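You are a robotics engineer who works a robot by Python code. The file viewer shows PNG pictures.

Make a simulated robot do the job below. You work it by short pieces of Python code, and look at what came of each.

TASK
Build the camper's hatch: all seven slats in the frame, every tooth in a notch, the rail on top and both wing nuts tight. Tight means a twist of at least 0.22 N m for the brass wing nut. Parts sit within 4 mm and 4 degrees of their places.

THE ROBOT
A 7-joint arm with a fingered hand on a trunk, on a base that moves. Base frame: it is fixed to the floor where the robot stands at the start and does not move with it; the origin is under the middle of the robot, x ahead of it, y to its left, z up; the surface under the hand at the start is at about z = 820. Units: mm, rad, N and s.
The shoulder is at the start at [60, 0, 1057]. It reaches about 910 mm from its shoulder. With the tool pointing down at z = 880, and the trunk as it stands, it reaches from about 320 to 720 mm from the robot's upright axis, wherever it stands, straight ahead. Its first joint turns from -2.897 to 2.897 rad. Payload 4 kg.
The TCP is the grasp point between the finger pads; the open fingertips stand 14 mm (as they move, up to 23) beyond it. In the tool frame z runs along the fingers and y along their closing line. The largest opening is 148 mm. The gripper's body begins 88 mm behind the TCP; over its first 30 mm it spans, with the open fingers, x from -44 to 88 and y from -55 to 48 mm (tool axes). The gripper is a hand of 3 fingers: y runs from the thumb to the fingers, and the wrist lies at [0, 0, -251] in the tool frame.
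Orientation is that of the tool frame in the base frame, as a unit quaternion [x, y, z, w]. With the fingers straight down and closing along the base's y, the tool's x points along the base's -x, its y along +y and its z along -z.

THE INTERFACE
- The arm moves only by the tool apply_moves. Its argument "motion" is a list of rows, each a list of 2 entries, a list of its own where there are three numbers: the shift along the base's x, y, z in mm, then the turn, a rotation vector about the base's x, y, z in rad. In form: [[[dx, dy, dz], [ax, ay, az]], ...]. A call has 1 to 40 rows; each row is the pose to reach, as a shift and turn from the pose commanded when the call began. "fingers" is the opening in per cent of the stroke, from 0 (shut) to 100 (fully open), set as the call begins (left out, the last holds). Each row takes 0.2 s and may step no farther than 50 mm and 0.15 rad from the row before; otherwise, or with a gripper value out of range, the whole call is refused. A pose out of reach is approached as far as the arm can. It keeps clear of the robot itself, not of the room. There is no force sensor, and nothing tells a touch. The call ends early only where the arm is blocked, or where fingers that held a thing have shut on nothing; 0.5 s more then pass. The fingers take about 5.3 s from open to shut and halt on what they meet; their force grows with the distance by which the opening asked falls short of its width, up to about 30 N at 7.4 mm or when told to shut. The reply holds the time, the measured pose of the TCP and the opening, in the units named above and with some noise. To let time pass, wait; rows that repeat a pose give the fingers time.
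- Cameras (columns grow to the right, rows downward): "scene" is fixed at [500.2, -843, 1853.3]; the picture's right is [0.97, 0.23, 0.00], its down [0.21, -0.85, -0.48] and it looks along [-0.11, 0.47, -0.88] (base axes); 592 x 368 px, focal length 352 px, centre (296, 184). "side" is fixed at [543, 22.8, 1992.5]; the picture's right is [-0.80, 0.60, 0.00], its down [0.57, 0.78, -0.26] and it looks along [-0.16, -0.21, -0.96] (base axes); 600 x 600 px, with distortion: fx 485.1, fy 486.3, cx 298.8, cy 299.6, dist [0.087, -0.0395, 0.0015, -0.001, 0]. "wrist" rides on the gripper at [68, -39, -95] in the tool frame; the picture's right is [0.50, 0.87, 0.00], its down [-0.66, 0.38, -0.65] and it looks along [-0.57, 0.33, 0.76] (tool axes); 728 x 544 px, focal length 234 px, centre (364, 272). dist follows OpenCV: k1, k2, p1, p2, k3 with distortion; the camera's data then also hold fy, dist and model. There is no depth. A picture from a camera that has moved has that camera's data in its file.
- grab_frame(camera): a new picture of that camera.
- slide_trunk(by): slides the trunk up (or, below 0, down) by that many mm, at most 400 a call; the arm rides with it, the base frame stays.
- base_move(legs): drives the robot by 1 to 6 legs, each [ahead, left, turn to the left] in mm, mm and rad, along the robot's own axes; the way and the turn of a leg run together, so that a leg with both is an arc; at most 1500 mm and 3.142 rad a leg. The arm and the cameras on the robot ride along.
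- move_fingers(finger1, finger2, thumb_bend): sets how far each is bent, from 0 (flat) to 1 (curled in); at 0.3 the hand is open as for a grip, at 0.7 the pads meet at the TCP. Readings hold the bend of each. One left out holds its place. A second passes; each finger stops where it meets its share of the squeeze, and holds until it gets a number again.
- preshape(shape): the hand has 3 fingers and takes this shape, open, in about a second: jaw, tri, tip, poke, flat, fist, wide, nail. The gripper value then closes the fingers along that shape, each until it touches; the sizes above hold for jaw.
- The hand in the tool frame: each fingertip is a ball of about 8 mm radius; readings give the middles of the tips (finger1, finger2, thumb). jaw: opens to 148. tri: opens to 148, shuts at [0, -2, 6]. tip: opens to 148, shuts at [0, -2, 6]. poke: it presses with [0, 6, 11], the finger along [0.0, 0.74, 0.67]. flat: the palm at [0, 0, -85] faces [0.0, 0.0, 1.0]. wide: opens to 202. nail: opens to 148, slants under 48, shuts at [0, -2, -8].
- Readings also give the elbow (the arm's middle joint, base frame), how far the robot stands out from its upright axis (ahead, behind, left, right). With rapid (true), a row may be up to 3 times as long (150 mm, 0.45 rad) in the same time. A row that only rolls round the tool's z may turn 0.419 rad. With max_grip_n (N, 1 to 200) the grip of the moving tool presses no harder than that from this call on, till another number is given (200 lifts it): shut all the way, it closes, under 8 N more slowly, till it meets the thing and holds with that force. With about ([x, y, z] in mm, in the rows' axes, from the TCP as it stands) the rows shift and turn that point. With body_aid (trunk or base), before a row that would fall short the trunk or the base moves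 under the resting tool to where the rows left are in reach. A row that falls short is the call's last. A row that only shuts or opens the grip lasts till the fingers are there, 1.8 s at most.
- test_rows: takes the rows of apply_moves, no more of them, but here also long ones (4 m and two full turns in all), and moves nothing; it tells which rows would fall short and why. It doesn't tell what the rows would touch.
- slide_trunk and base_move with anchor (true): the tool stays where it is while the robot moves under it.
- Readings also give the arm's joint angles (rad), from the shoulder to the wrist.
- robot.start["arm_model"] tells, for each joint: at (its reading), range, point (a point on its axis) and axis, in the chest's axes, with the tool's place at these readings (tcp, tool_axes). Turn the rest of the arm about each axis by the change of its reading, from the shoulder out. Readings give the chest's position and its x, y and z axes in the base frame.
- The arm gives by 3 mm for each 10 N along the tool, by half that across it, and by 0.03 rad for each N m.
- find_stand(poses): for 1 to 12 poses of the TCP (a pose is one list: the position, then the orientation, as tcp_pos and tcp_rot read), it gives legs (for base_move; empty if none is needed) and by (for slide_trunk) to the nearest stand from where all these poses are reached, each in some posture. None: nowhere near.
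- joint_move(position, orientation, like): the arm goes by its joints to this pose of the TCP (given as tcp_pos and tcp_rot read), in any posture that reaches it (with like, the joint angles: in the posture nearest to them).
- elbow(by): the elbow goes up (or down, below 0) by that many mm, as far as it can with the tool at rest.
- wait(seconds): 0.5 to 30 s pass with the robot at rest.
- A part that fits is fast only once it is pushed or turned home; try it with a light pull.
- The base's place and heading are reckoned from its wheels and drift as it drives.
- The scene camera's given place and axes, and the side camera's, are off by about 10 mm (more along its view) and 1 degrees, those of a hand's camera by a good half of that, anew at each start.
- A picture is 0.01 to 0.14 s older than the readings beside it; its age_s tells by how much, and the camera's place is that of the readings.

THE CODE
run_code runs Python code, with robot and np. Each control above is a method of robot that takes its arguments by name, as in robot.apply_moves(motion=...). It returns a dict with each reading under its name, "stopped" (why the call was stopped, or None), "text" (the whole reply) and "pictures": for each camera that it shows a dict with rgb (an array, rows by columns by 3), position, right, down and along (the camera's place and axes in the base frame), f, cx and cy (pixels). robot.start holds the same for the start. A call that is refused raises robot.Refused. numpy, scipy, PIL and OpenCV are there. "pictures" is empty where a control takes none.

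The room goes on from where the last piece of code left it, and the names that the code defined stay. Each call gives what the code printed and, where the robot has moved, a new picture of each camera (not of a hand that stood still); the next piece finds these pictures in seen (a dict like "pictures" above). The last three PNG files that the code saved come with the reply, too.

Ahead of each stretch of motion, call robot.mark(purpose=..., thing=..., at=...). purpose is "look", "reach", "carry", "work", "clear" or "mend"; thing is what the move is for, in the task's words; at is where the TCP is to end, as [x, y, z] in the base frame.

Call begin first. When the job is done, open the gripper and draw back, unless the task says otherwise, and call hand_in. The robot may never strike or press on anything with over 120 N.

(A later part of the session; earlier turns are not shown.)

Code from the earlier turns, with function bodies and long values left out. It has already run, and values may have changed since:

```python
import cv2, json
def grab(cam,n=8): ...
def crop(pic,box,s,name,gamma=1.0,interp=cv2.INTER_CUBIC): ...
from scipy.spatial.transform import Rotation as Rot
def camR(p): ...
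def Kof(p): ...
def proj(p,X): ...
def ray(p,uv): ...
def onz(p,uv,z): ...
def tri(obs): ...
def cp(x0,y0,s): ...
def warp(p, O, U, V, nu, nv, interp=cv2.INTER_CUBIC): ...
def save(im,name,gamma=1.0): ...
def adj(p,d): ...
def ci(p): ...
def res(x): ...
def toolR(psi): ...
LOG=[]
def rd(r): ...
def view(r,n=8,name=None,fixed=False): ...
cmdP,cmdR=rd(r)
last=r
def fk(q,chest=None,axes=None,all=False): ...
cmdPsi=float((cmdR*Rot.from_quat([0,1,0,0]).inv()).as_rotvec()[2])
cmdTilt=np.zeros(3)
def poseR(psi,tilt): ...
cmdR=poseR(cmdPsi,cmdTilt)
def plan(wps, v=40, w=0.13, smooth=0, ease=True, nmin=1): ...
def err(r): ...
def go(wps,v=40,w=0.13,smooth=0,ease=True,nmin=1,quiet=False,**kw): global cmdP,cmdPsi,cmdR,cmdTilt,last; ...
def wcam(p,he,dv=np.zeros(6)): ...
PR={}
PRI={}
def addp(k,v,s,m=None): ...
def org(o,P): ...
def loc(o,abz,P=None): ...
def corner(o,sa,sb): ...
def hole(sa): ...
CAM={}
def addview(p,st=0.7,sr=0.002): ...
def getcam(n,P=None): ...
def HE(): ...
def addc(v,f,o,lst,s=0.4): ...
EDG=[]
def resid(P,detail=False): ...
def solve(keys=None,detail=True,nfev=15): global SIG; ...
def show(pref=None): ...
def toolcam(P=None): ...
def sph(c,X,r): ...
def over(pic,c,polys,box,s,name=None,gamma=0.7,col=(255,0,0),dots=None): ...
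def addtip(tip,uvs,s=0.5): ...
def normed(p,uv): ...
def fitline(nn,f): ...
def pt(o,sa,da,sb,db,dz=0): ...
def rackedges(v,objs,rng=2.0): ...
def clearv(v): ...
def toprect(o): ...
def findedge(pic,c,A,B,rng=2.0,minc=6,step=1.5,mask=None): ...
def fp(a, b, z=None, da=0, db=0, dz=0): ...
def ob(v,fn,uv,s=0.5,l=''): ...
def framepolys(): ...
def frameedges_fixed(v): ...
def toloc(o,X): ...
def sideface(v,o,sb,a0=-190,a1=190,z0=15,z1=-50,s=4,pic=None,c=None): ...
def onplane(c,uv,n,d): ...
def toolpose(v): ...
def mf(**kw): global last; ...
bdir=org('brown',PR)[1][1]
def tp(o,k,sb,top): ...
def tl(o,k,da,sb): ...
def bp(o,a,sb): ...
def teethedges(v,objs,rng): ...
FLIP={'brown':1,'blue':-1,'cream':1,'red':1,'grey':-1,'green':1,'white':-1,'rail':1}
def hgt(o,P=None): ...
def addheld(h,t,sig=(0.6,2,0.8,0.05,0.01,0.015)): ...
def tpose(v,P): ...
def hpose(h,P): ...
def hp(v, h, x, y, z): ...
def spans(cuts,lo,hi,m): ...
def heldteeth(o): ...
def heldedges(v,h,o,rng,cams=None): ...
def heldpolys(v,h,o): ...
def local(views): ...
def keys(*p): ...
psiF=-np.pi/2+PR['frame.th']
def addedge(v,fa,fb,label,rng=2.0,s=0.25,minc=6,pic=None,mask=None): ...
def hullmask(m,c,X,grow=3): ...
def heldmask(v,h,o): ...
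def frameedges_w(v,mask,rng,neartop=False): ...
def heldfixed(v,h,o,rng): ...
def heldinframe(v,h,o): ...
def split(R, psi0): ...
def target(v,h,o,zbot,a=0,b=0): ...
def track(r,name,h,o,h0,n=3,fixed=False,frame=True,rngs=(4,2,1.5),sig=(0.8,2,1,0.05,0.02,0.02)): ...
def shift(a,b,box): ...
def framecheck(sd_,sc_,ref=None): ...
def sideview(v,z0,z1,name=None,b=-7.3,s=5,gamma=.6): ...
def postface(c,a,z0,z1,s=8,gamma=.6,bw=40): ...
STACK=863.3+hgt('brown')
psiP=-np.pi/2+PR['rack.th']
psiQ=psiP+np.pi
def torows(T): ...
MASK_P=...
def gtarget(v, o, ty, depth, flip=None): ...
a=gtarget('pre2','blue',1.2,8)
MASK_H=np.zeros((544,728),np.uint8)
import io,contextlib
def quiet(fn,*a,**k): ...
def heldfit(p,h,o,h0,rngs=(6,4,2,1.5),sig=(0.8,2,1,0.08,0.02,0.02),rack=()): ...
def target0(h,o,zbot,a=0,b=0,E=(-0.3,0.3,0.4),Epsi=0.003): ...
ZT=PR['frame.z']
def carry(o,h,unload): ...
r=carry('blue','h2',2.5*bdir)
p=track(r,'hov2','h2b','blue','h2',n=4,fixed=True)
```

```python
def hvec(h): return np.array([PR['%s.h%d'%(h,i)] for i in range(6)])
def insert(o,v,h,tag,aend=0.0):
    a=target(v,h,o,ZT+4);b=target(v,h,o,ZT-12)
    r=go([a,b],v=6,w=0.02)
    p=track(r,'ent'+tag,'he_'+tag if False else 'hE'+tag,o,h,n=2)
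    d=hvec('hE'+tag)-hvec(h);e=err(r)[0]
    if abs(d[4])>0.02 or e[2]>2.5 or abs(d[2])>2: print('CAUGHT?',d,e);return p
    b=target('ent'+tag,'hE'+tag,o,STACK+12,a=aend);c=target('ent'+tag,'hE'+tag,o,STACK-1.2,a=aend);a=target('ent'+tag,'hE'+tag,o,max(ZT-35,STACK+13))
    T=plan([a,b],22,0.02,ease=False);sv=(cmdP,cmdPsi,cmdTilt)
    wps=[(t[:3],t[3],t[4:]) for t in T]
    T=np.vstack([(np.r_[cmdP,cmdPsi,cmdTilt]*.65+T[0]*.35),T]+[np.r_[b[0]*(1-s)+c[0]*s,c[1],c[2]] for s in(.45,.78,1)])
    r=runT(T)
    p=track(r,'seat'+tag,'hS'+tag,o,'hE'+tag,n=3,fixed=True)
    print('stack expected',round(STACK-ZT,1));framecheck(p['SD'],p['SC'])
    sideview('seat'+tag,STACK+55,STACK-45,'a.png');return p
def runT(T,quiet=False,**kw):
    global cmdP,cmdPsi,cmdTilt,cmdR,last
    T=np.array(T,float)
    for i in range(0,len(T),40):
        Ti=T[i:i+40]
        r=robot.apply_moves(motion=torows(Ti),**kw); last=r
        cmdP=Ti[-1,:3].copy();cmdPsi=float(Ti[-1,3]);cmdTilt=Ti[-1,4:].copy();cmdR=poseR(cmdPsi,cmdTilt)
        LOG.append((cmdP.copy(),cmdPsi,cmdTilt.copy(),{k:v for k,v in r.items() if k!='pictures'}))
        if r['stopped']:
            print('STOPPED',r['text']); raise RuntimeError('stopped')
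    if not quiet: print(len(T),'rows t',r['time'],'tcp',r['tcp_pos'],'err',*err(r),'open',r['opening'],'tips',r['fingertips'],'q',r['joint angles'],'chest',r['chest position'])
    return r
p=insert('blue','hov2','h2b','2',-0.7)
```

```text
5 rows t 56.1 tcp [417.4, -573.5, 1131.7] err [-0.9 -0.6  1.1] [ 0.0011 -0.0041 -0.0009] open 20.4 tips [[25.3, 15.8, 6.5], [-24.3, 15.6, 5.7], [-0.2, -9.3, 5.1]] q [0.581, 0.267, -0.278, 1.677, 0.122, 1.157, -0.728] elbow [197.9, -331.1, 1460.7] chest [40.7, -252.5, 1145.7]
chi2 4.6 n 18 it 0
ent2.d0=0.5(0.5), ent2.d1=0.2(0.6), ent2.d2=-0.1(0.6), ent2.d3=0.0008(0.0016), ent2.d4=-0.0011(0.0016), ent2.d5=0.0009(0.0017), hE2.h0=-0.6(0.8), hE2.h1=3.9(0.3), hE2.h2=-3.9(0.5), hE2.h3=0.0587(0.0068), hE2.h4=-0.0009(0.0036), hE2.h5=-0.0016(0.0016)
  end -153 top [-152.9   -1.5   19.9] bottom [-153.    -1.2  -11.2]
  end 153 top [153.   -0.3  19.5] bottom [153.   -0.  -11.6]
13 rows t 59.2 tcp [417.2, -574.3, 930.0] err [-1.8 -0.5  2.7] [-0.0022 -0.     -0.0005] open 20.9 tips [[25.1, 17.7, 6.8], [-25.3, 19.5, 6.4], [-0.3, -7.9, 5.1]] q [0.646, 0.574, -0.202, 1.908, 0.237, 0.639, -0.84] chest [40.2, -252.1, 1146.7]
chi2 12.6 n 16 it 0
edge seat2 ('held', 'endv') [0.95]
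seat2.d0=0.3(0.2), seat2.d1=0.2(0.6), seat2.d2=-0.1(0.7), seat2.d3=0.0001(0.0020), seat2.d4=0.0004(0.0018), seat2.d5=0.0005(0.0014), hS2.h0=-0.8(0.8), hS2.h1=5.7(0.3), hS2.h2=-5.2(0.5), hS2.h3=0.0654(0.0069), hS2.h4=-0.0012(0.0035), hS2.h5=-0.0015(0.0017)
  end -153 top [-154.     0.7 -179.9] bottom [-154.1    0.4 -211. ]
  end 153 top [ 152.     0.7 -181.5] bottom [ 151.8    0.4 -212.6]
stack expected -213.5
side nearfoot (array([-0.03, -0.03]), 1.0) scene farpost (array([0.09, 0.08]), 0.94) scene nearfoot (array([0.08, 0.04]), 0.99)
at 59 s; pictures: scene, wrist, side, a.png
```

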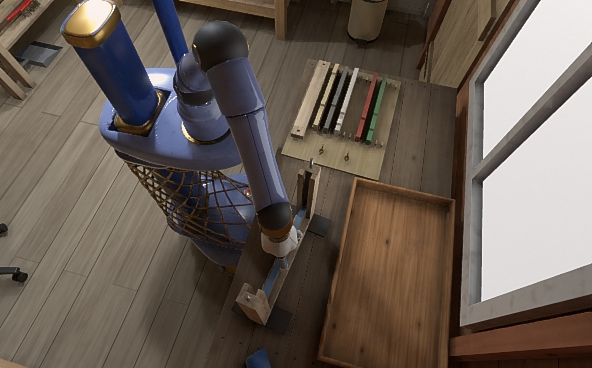

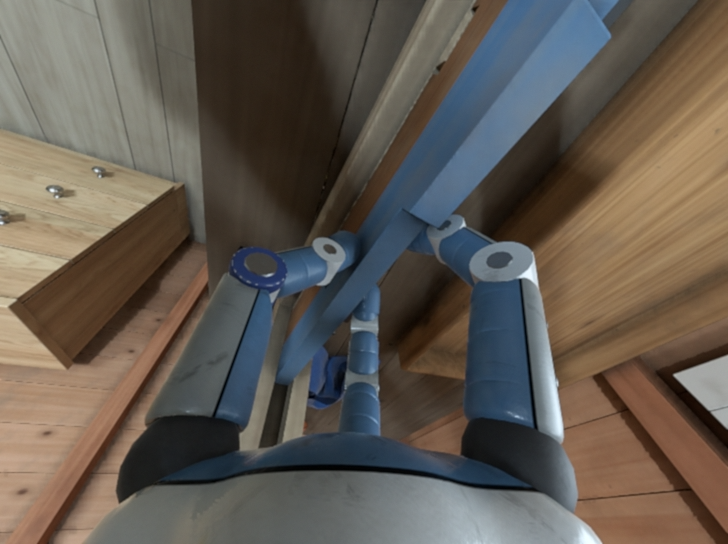

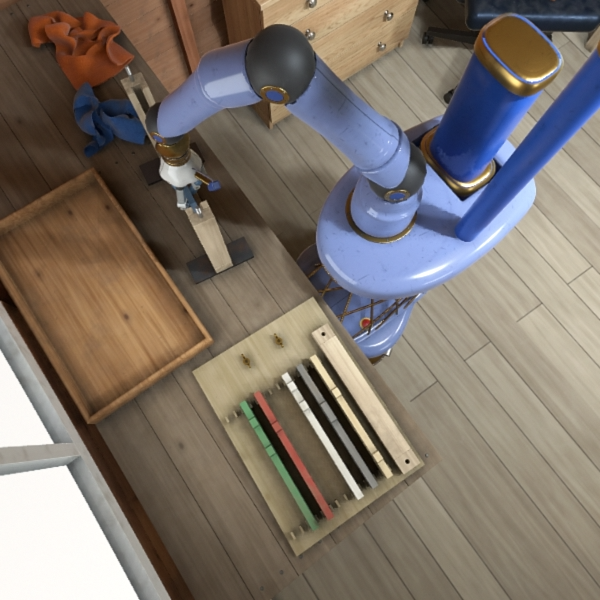

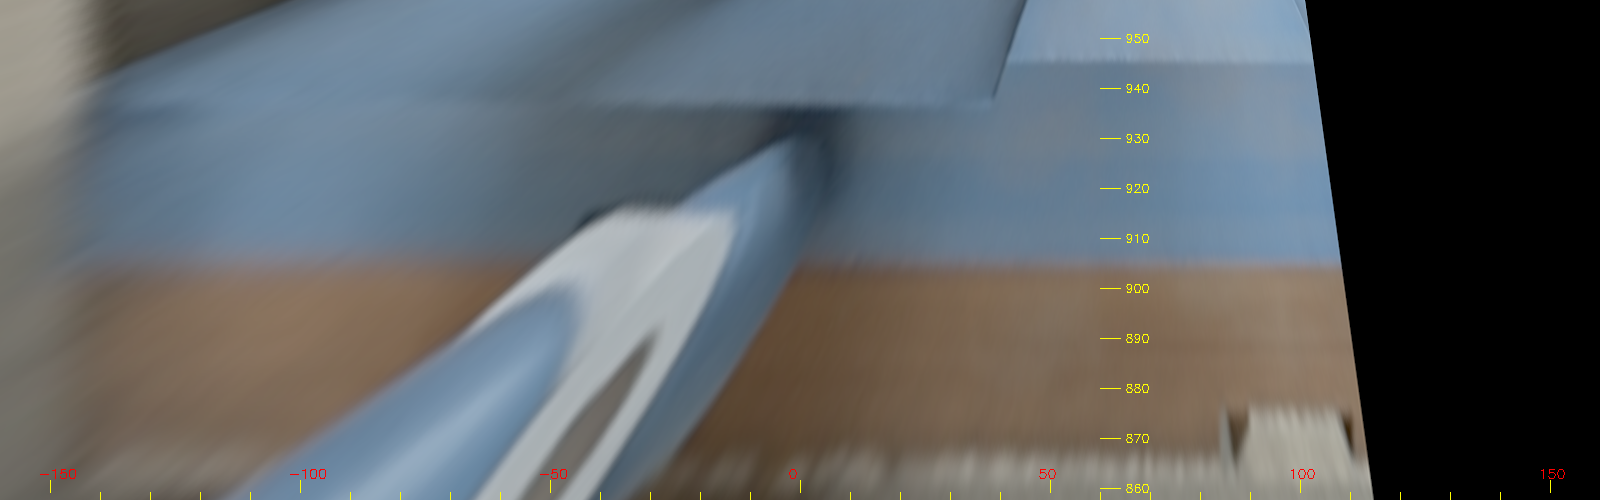

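```python
STACK=903.6+hgt('blue')
RACK=['cream','grey','white','red','green']
def fetch(prev,o,tag):
    robot.mark(purpose='clear',thing=prev+' slat',at=[426,-575,1190])
    mf(finger1=0.55,finger2=0.55,thumb_bend=0.635)
    g=loc(o,[0,-FLIP[o]*1.2,0]);z1=max(cmdP[2]+70,1100)
    up=[(cmdP+[0,0,30],None),([cmdP[0]+2,cmdP[1],min(z1,1185)],psiF,[0,0,0])]
    if FLIP[o]<0: wps=up+[([435,-560,1205],psiF+0.15),([470,-330,1205],-0.6),([g[0]-5,g[1]-40,1010],psiQ-0.15),([g[0],g[1],945],psiQ),(g+[0,0,30],psiQ)]
    else: wps=up+[([428,-555,1205],psiF),([440+(g[0]-420)*.35,-330,1205],-1.7),([g[0],g[1]-30,990],psiP),([g[0],g[1],935],psiP),(g+[0,0,30],psiP)]
    T=plan(wps,46,0.14,70);tr=robot.test_rows(motion=torows(T))['text']
    assert tr.startswith('every'),tr
    robot.mark(purpose='reach',thing=o+' slat',at=(g-[0,0,2]).round().tolist())
    r=runT(T)
    p=view(r,4,'pre'+tag);p['mask']=MASK_P;addview(p,1.0);v=p['name']
    for rng in(3,1.5):
        clearv(v);rackedges(v,RACK+['rail'],rng);teethedges(v,RACK,rng)
        with local([v]): solve(keys(v+'.'),detail=rng<2)
    show(v)
    over(p,getcam(v),[toprect(k) for k in RACK+['rail']],(0,0,728,440),2.2,'a.png');return p
p=fetch('blue','cream','3')
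```

```text
t 60.1 tcp [419.1, -574.2, 928.0] err [ 0.1 -0.4  0.7] [-0.0007  0.0013  0.0024] open 35.2 bend [0.55, 0.55, 0.63] tips [[30.8, 19.3, 6.9], [-31.3, 19.2, 6.4], [0.5, -21.3, 6.4]] 
24 rows t 65.5 tcp [418.6, 59.4, 897.9] err [ 0.3 -1.7  1.8] [-0.0057  0.0002 -0.0033] open 35.2 tips [[31.9, 17.9, 5.5], [-30.8, 18.2, 5.8], [0.5, -21.3, 6.4]] q [-0.539, 0.672, 0.309, 1.885, -0.328, 0.639, 1.121] chest [40.8, -252.6, 1146.5]
chi2 62.0 n 51 it 3
chi2 36.2 n 55 it 1
edge pre3 ('tooth', 't.red01', 1) [0.94]
edge pre3 ('tooth', 't.red01', 0) [-1.01]
pre3.d0=-0.4(0.0), pre3.d1=1.6(0.2), pre3.d2=0.2(0.1), pre3.d3=0.0006(0.0006), pre3.d4=-0.0007(0.0005), pre3.d5=0.0006(0.0005)
at 66 s; pictures: scene, wrist, side, a.png
```

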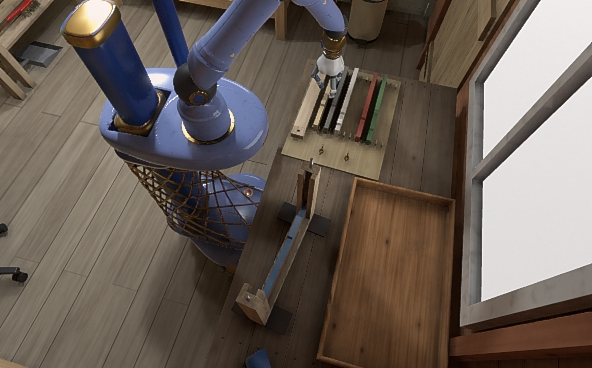

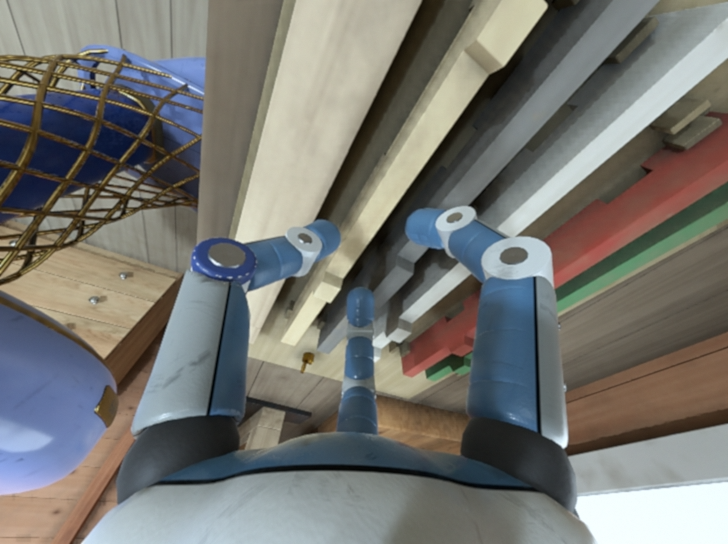

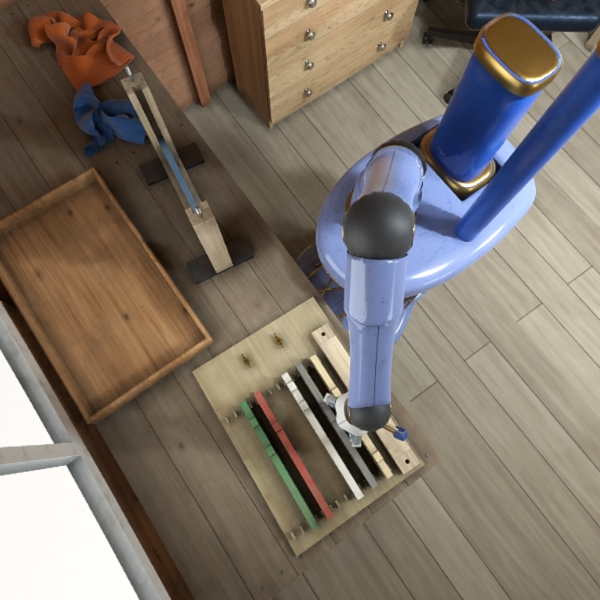

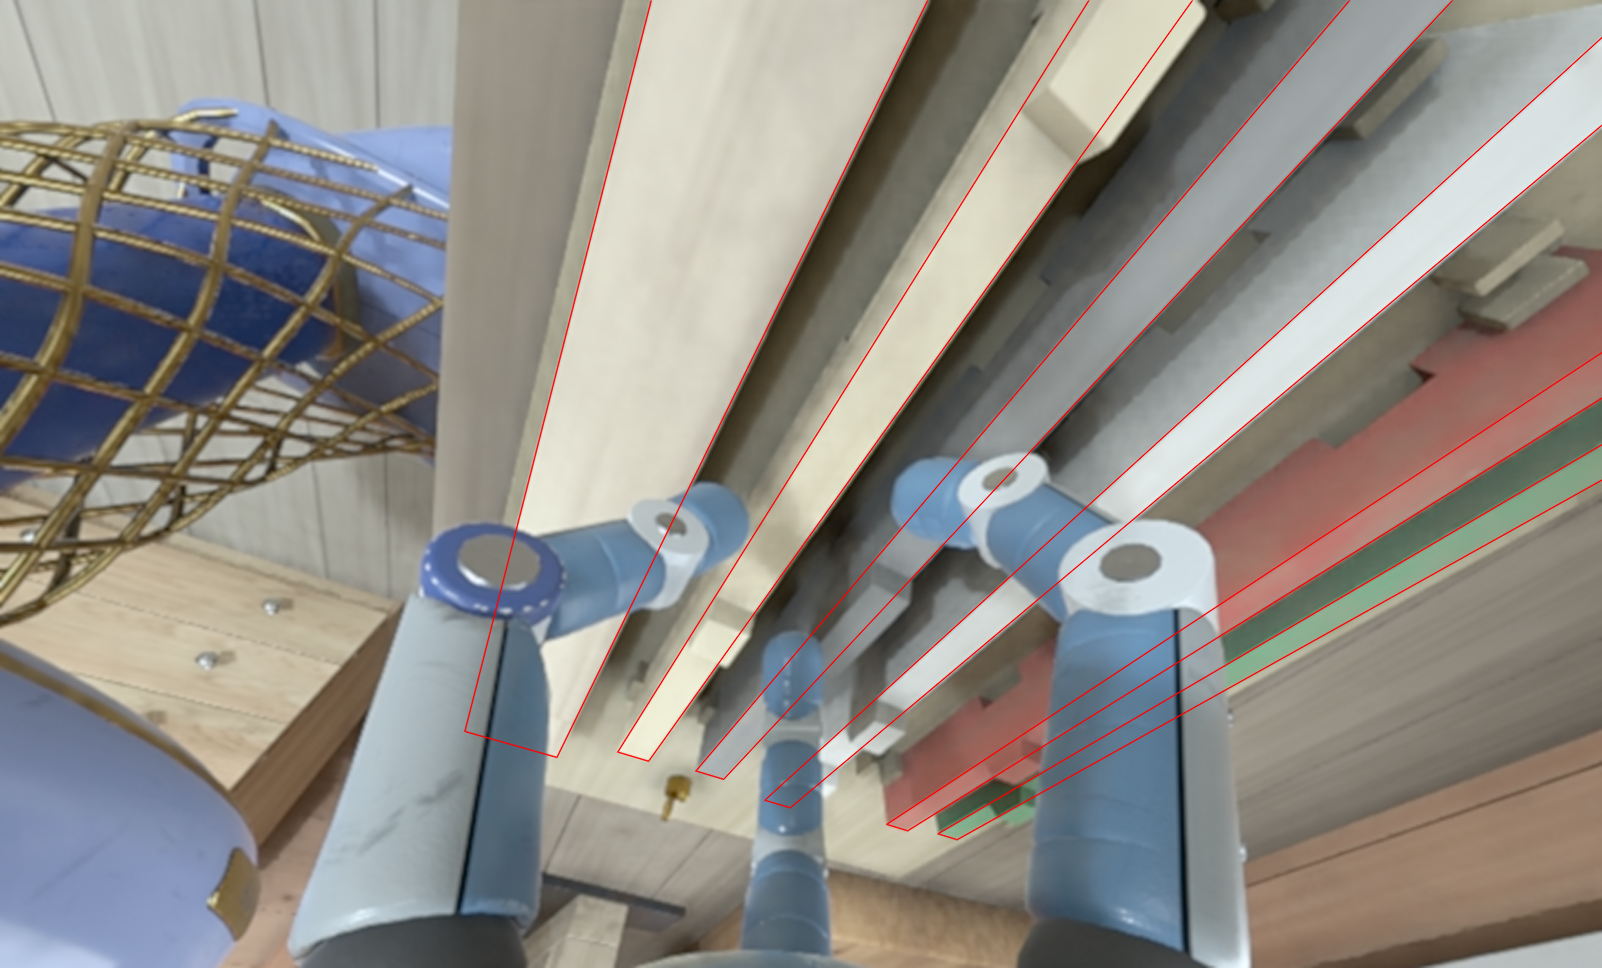

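```python
def grip(o,tag,ty=1.4,depth=8,b=(0.605,0.605,0.69)):
    a=gtarget('pre'+tag,o,ty,depth)
    go([(a[0]+[0,0,20],a[1],a[2]),a],v=12)
    r=mf(finger1=b[0],finger2=b[1],thumb_bend=b[2])
    RACK.remove(o)
    p=view(r,2,'g'+tag);heldfit(p,'h'+tag,o,[0,2,-2.5,0.02,0,0],rack=RACK+['rail'])
    over(p,getcam('g'+tag),heldpolys('g'+tag,'h'+tag,o)+[toprect(k) for k in RACK],(200,0,660,420),3,'a.png');return p
p=grip('cream','3')
```

```text
5 rows t 67.0 tcp [417.8, 60.3, 862.0] err [-0.4 -0.8 -0. ] [-0.0022 -0.0006  0.002 ] open 35.2 tips [[31.9, 17.9, 5.5], [-30.8, 18.2, 5.8], [0.5, -21.3, 6.4]] q [-0.56, 0.745, 0.279, 1.885, -0.353, 0.557, 1.131] elbow [312.1, -111.0, 1371.7] chest [40.7, -252.7, 1146.5]
t 68.1 tcp [417.8, 60.5, 861.7] err [-0.4 -0.6 -0.3] [-0.0022 -0.0006  0.002 ] open 19.3 bend [0.59, 0.6, 0.7] tips [[23.1, 14.7, 7.2], [-21.8, 14.7, 6.5], [-0.1, -10.1, 6.5]] 
chi2 21.9 n 48 it 1
g3.d0=-0.5(0.0), g3.d1=0.7(0.4), g3.d2=1.7(0.1), g3.d3=0.0010(0.0006), g3.d4=0.0019(0.0005), g3.d5=0.0007(0.0007), h3.h0=-0.2(0.6), h3.h1=1.5(0.2), h3.h2=-3.1(0.4), h3.h3=-0.0184(0.0049), h3.h4=-0.0019(0.0027), h3.h5=0.0043(0.0014)
at 68 s; pictures: scene, wrist, side, a.png
```

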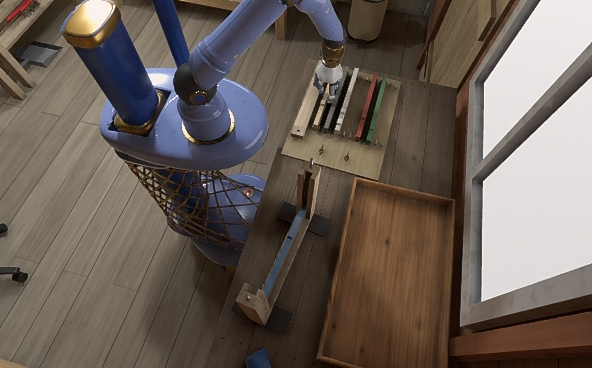

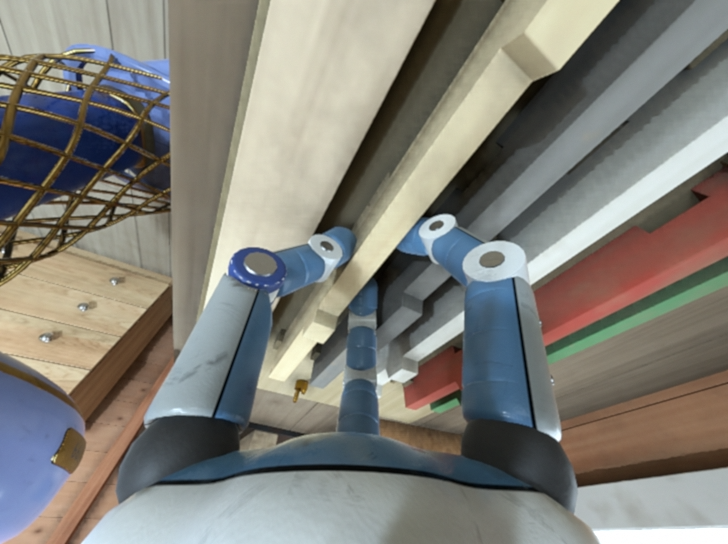

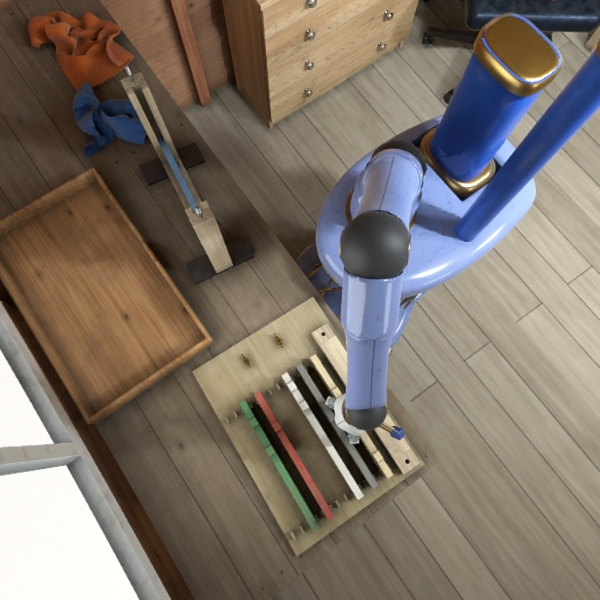

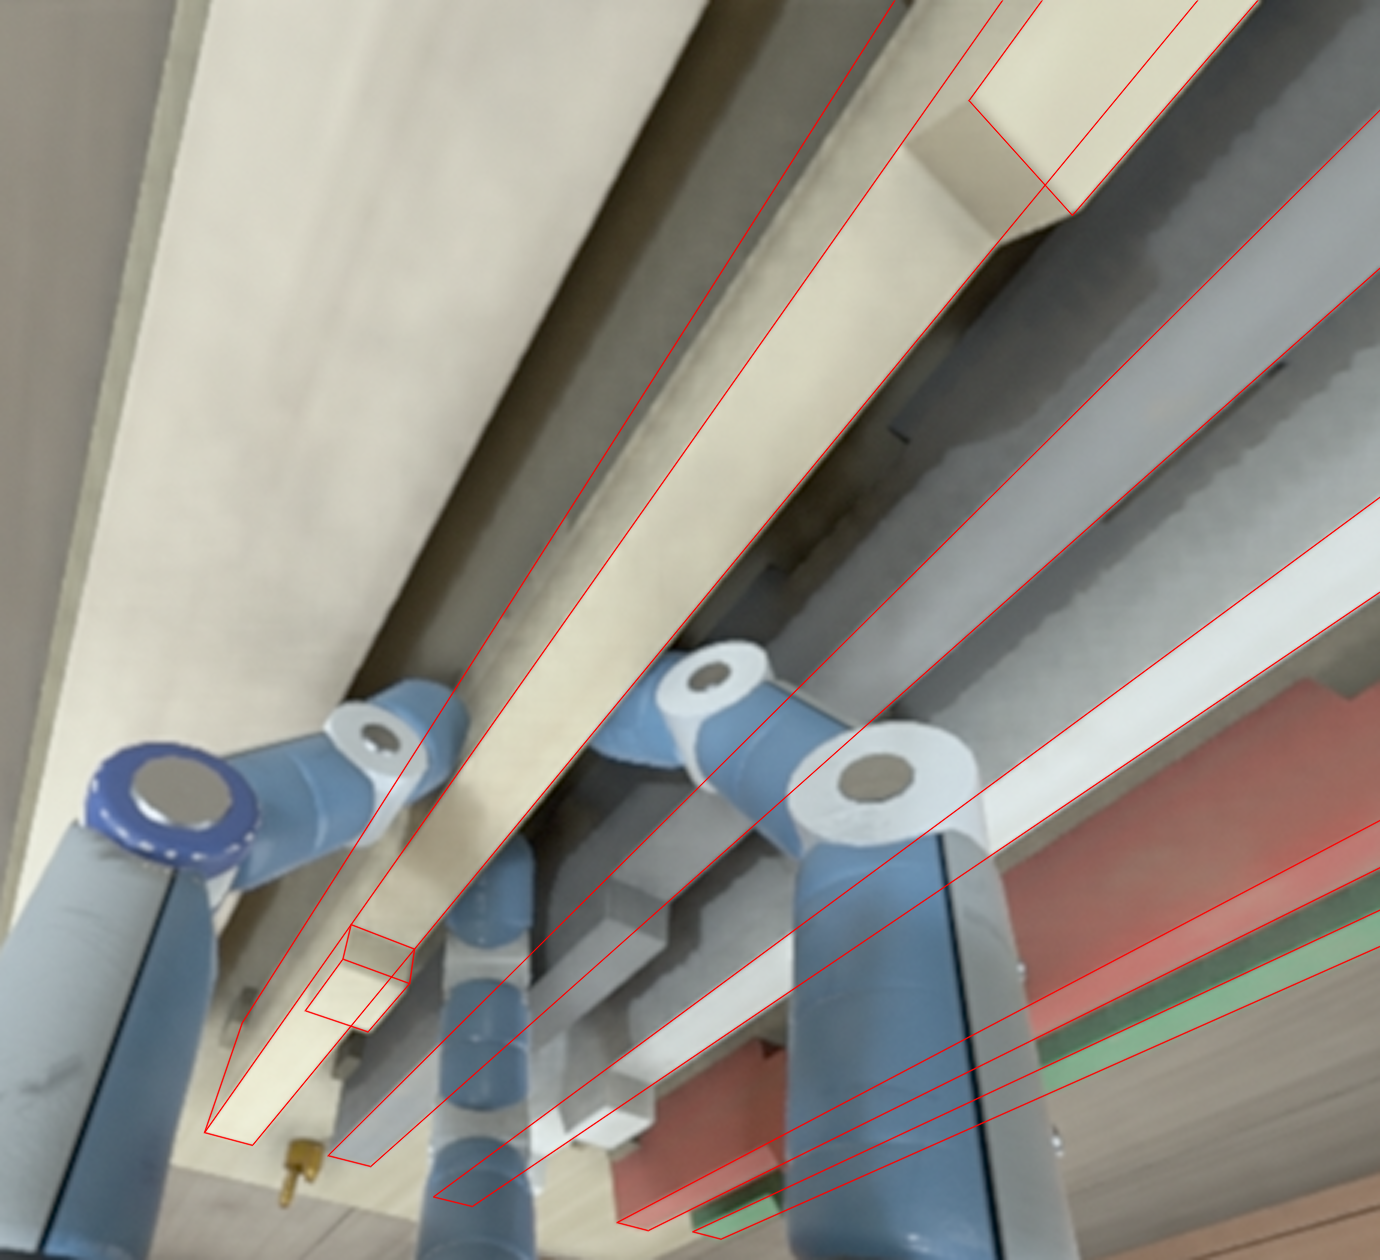

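```python
def insert(o,v,h,tag,aend=0.0):
    zin=max(ZT-12,STACK+11)
    a=target(v,h,o,max(ZT+4,zin+2));b=target(v,h,o,zin)
    r=go([a,b],v=6,w=0.02)
    p=track(r,'ent'+tag,'hE'+tag,o,h,n=2)
    d=hvec('hE'+tag)-hvec(h);e=err(r)[0]
    if abs(d[4])>0.02 or e[2]>2.8 or abs(d[2])>2: print('CAUGHT?',d,e);return p
    bb=1.3*(ZT-STACK)/213
    b=target('ent'+tag,'hE'+tag,o,STACK+11,aend,bb);c=target('ent'+tag,'hE'+tag,o,STACK-1.2,aend,bb);a=target('ent'+tag,'hE'+tag,o,max(ZT-35,STACK+11.5))
    T=plan([a,b],22,0.02,ease=False)
    T=np.vstack([(np.r_[cmdP,cmdPsi,cmdTilt]*.65+T[0]*.35),T]+[np.r_[b[0]*(1-s)+c[0]*s,c[1],c[2]] for s in(.45,.78,1)])
    r=runT(T)
    p=track(r,'seat'+tag,'hS'+tag,o,'hE'+tag,n=3,fixed=True)
    print('stack expected',round(STACK-ZT,1));framecheck(p['SD'],p['SC'])
    sideview('seat'+tag,STACK+55,STACK-45,'a.png');return p
def hover(o,tag):
    r=carry(o,'h'+tag,np.zeros(3))
    p=track(r,'hov'+tag,'hH'+tag,o,'h'+tag,n=4)
    over(p,getcam('hov'+tag),framepolys()+heldpolys('hov'+tag,'hH'+tag,o),(220,0,620,420),3,'b.png');return p
p=hover('cream','3')
```

```text
22 rows t 73.0 tcp [421.2, -573.4, 1158.0] err [0.2 1.1 1.1] [0.0012 0.0029 0.0012] open 19.1 tips [[23.1, 14.7, 7.2], [-21.8, 14.7, 6.5], [-0.1, -10.1, 6.5]] q [0.579, 0.314, -0.258, 1.525, 0.07, 1.332, -0.684] elbow [212.2, -337.1, 1457.8] chest [40.8, -252.7, 1146.5]
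chi2 9.1 n 23 it 1
hov3.d0=0.0(0.5), hov3.d1=0.2(0.6), hov3.d2=-0.1(0.7), hov3.d3=0.0007(0.0016), hov3.d4=-0.0002(0.0015), hov3.d5=0.0006(0.0017), hH3.h0=-0.4(0.6), hH3.h1=1.9(0.2), hH3.h2=-2.8(0.4), hH3.h3=-0.0174(0.0049), hH3.h4=-0.0022(0.0025), hH3.h5=-0.0094(0.0012)
  end -153 top [-152.1    2.6   44.3] bottom [-152.     2.5    7. ]
  end 153 top [153.9  -1.2  44.7] bottom [153.9  -1.4   7.4]
at 73 s; pictures: scene, wrist, side, b.png
```

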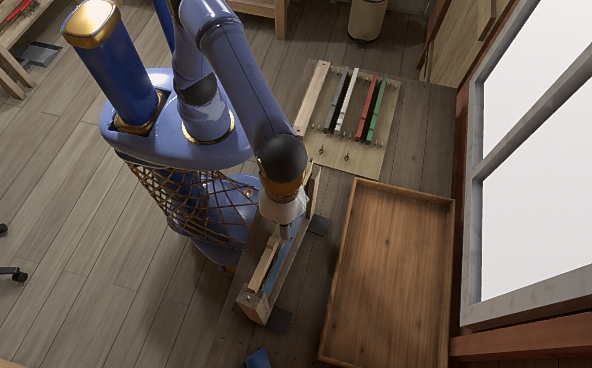

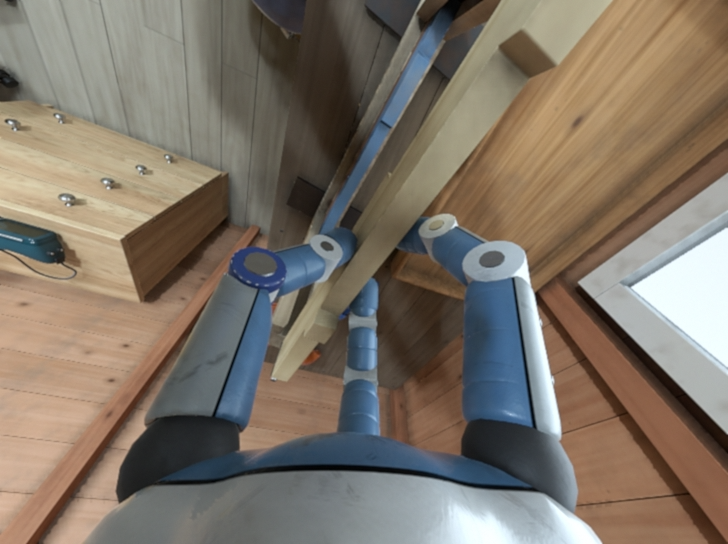

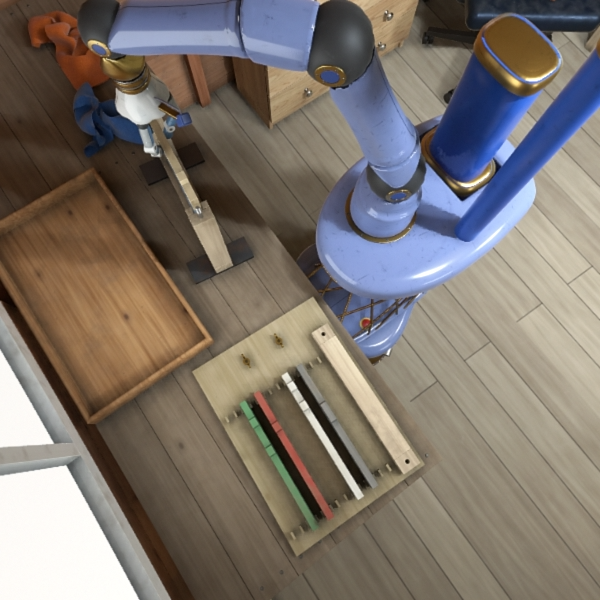

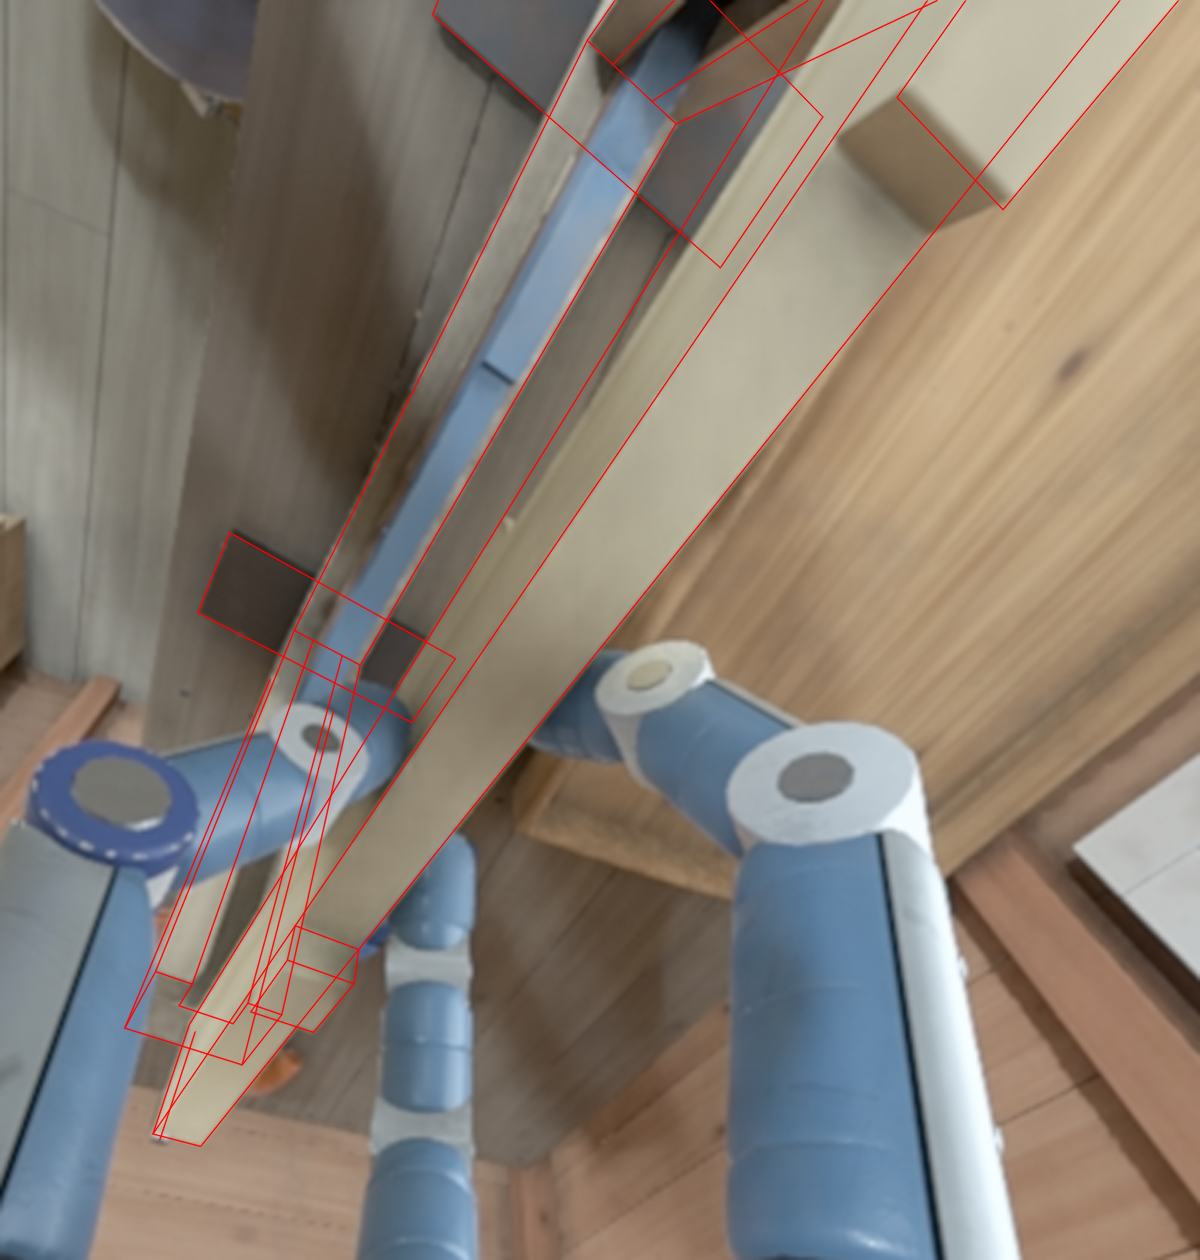

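```python
p=insert('cream','hov3','hH3','3',-0.3)
```

```text
5 rows t 74.2 tcp [421.2, -574.7, 1138.8] err [1.  0.5 1.1] [-0.0004  0.0014  0.001 ] open 19.1 tips [[23.1, 14.7, 7.2], [-21.8, 14.7, 6.5], [-0.1, -10.1, 6.5]] q [0.579, 0.318, -0.26, 1.578, 0.075, 1.267, -0.675] elbow [213.8, -334.8, 1454.8] chest [40.7, -252.8, 1146.5]
chi2 4.8 n 23 it 1
ent3.d0=-0.0(0.5), ent3.d1=0.1(0.6), ent3.d2=-0.1(0.7), ent3.d3=0.0004(0.0017), ent3.d4=-0.0000(0.0016), ent3.d5=0.0001(0.0017), hE3.h0=-0.5(0.6), hE3.h1=2.0(0.2), hE3.h2=-2.5(0.4), hE3.h3=-0.0151(0.0048), hE3.h4=-0.0020(0.0025), hE3.h5=-0.0110(0.0012)
  end -153 top [-153.6    1.1   25.3] bottom [-153.6    1.1  -12. ]
  end 153 top [152.4   0.8  24.8] bottom [152.3   0.8 -12.5]
12 rows t 76.7 tcp [420.7, -575.1, 970.9] err [ 0.3 -0.2  3.6] [-0.0032  0.0009  0.0019] open 19.1 tips [[22.3, 13.5, 6.9], [-21.8, 14.7, 6.5], [-0.1, -10.1, 6.5]] q [0.646, 0.529, -0.176, 1.82, 0.11, 0.815, -0.7] chest [40.4, -252.7, 1146.4]
chi2 15.5 n 22 it 1
edge seat3 ('held', 'endv') [0.34 1.04]
seat3.d0=0.0(0.2), seat3.d1=-0.2(0.7), seat3.d2=0.0(0.7), seat3.d3=-0.0001(0.0020), seat3.d4=-0.0009(0.0017), seat3.d5=-0.0010(0.0015), hS3.h0=-0.8(0.6), hS3.h1=1.6(0.2), hS3.h2=-3.2(0.4), hS3.h3=-0.0132(0.0049), hS3.h4=0.0041(0.0026), hS3.h5=-0.0142(0.0013)
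  end -153 top [-154.7    0.7 -142.5] bottom [-154.6    0.7 -179.7]
  end 153 top [ 151.3   -0.1 -141.6] bottom [ 151.4   -0.1 -178.8]
stack expected -181.4
side nearfoot (array([-0.01, -0.02]), 1.0) scene farpost (array([0.07, 0.08]), 0.94) scene nearfoot (array([0.12, 0.05]), 0.99)
at 77 s; pictures: scene, wrist, side, a.png
```

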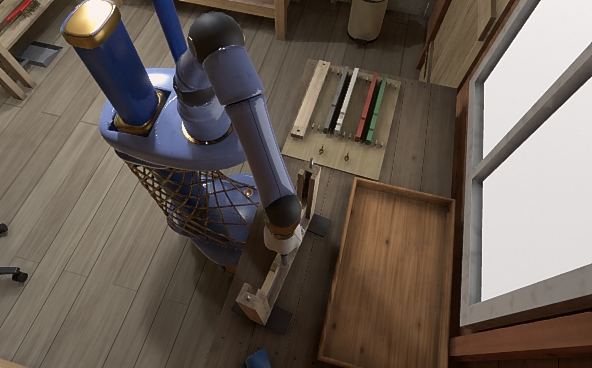

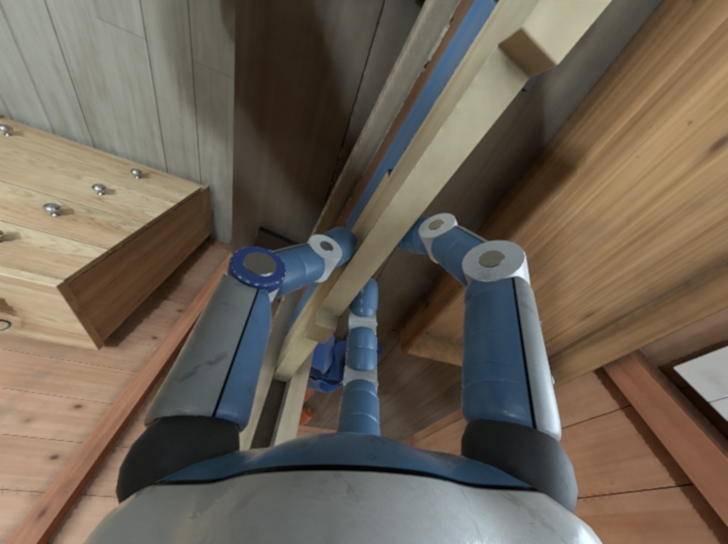

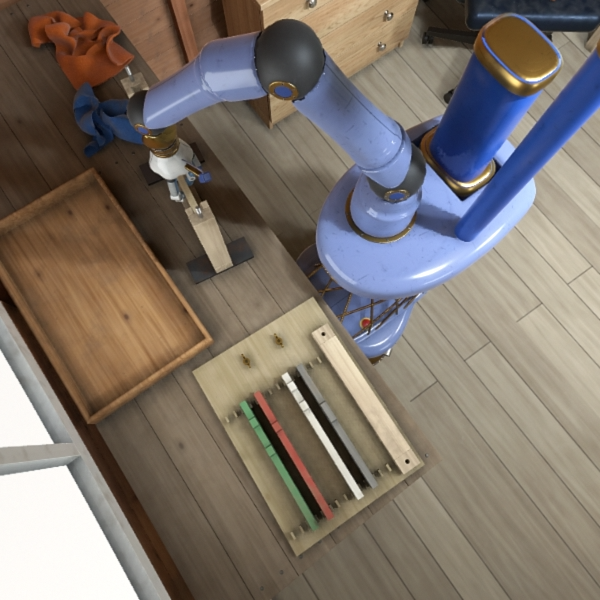

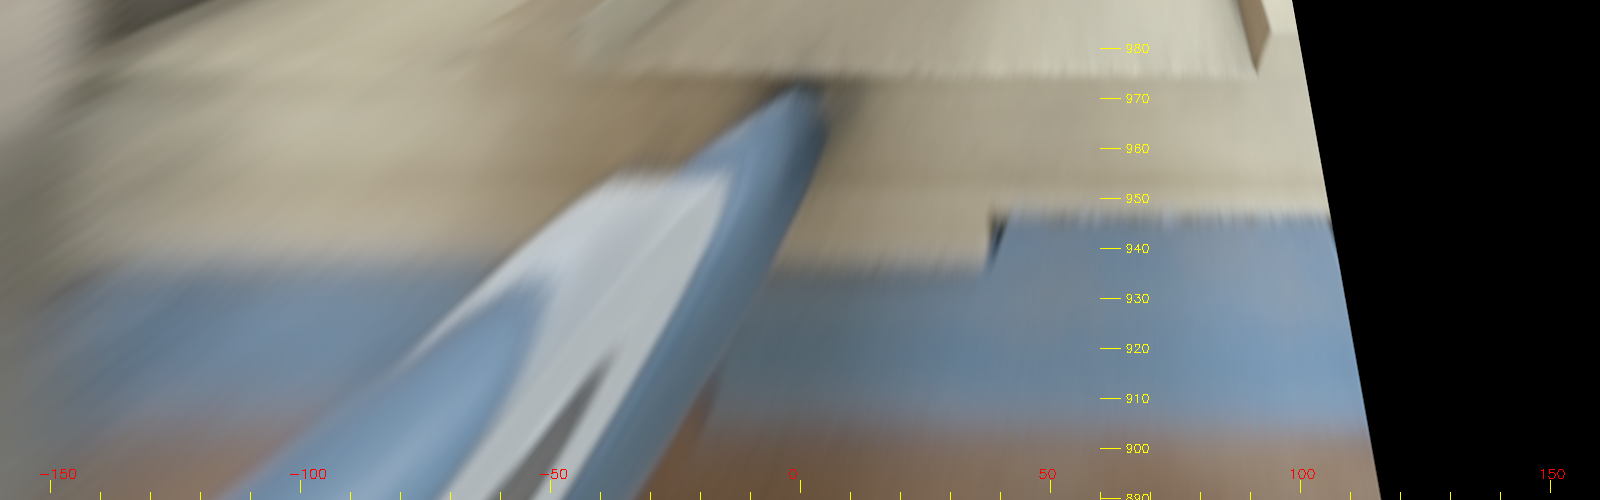

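```python
STACK=936.5+hgt('cream')+1
p=fetch('cream','red','4')
import shutil;shutil.copy('a.png','b.png')
assert max(abs(PR['pre4.d%d'%i]) for i in range(3))<3
p=grip('red','4')
```

```text
t 77.9 tcp [421.3, -574.9, 970.3] err [0.9 0.  3. ] [-0.0017  0.0022  0.0019] open 35.5 bend [0.55, 0.55, 0.63] tips [[31.4, 18.5, 5.8], [-30.8, 18.6, 6.6], [0.4, -21.0, 6.2]] 
23 rows t 83.0 tcp [570.5, 51.8, 893.0] err [0.7 0.4 1.1] [ 0.0043  0.0013 -0.0033] open 35.0 tips [[31.4, 18.5, 5.8], [-30.8, 18.6, 6.6], [0.4, -21.0, 6.2]] q [-0.469, 0.918, 0.178, 1.361, -0.182, 0.876, 0.761] chest [40.6, -252.7, 1146.3]
chi2 59.7 n 39 it 9
chi2 29.4 n 40 it 1
edge pre4 ('tooth', 't.red01', 1) [1.11]
edge pre4 ('tooth', 't.red01', 0) [-1.46]
pre4.d0=-1.0(0.1), pre4.d1=1.1(0.1), pre4.d2=0.2(0.1), pre4.d3=-0.0017(0.0005), pre4.d4=-0.0016(0.0006), pre4.d5=0.0008(0.0003)
5 rows t 84.2 tcp [569.3, 49.6, 860.8] err [-0.7 -0.2  2.2] [-0.0031 -0.0001 -0.0007] open 35.0 tips [[31.4, 18.5, 5.8], [-30.8, 18.6, 6.6], [0.4, -21.0, 6.2]] q [-0.478, 0.977, 0.164, 1.358, -0.192, 0.824, 0.763] elbow [363.3, -110.5, 1303.0] chest [40.9, -252.6, 1146.3]
t 85.5 tcp [569.1, 49.5, 860.9] err [-0.9 -0.3  2.3] [-0.0003 -0.0002 -0.0007] open 19.3 bend [0.6, 0.59, 0.7] tips [[23.1, 14.4, 6.3], [-22.9, 15.8, 6.2], [-0.2, -11.6, 6.8]] 
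chi2 21.7 n 36 it 1
g4.d0=-0.1(0.1), g4.d1=1.6(0.3), g4.d2=-0.1(0.1), g4.d3=-0.0015(0.0006), g4.d4=-0.0008(0.0008), g4.d5=0.0010(0.0005), h4.h0=-0.2(0.6), h4.h1=1.6(0.2), h4.h2=-2.1(0.4), h4.h3=-0.0269(0.0042), h4.h4=0.0090(0.0027), h4.h5=0.0006(0.0011)
at 85 s; pictures: scene, wrist, side, b.png, a.png
```

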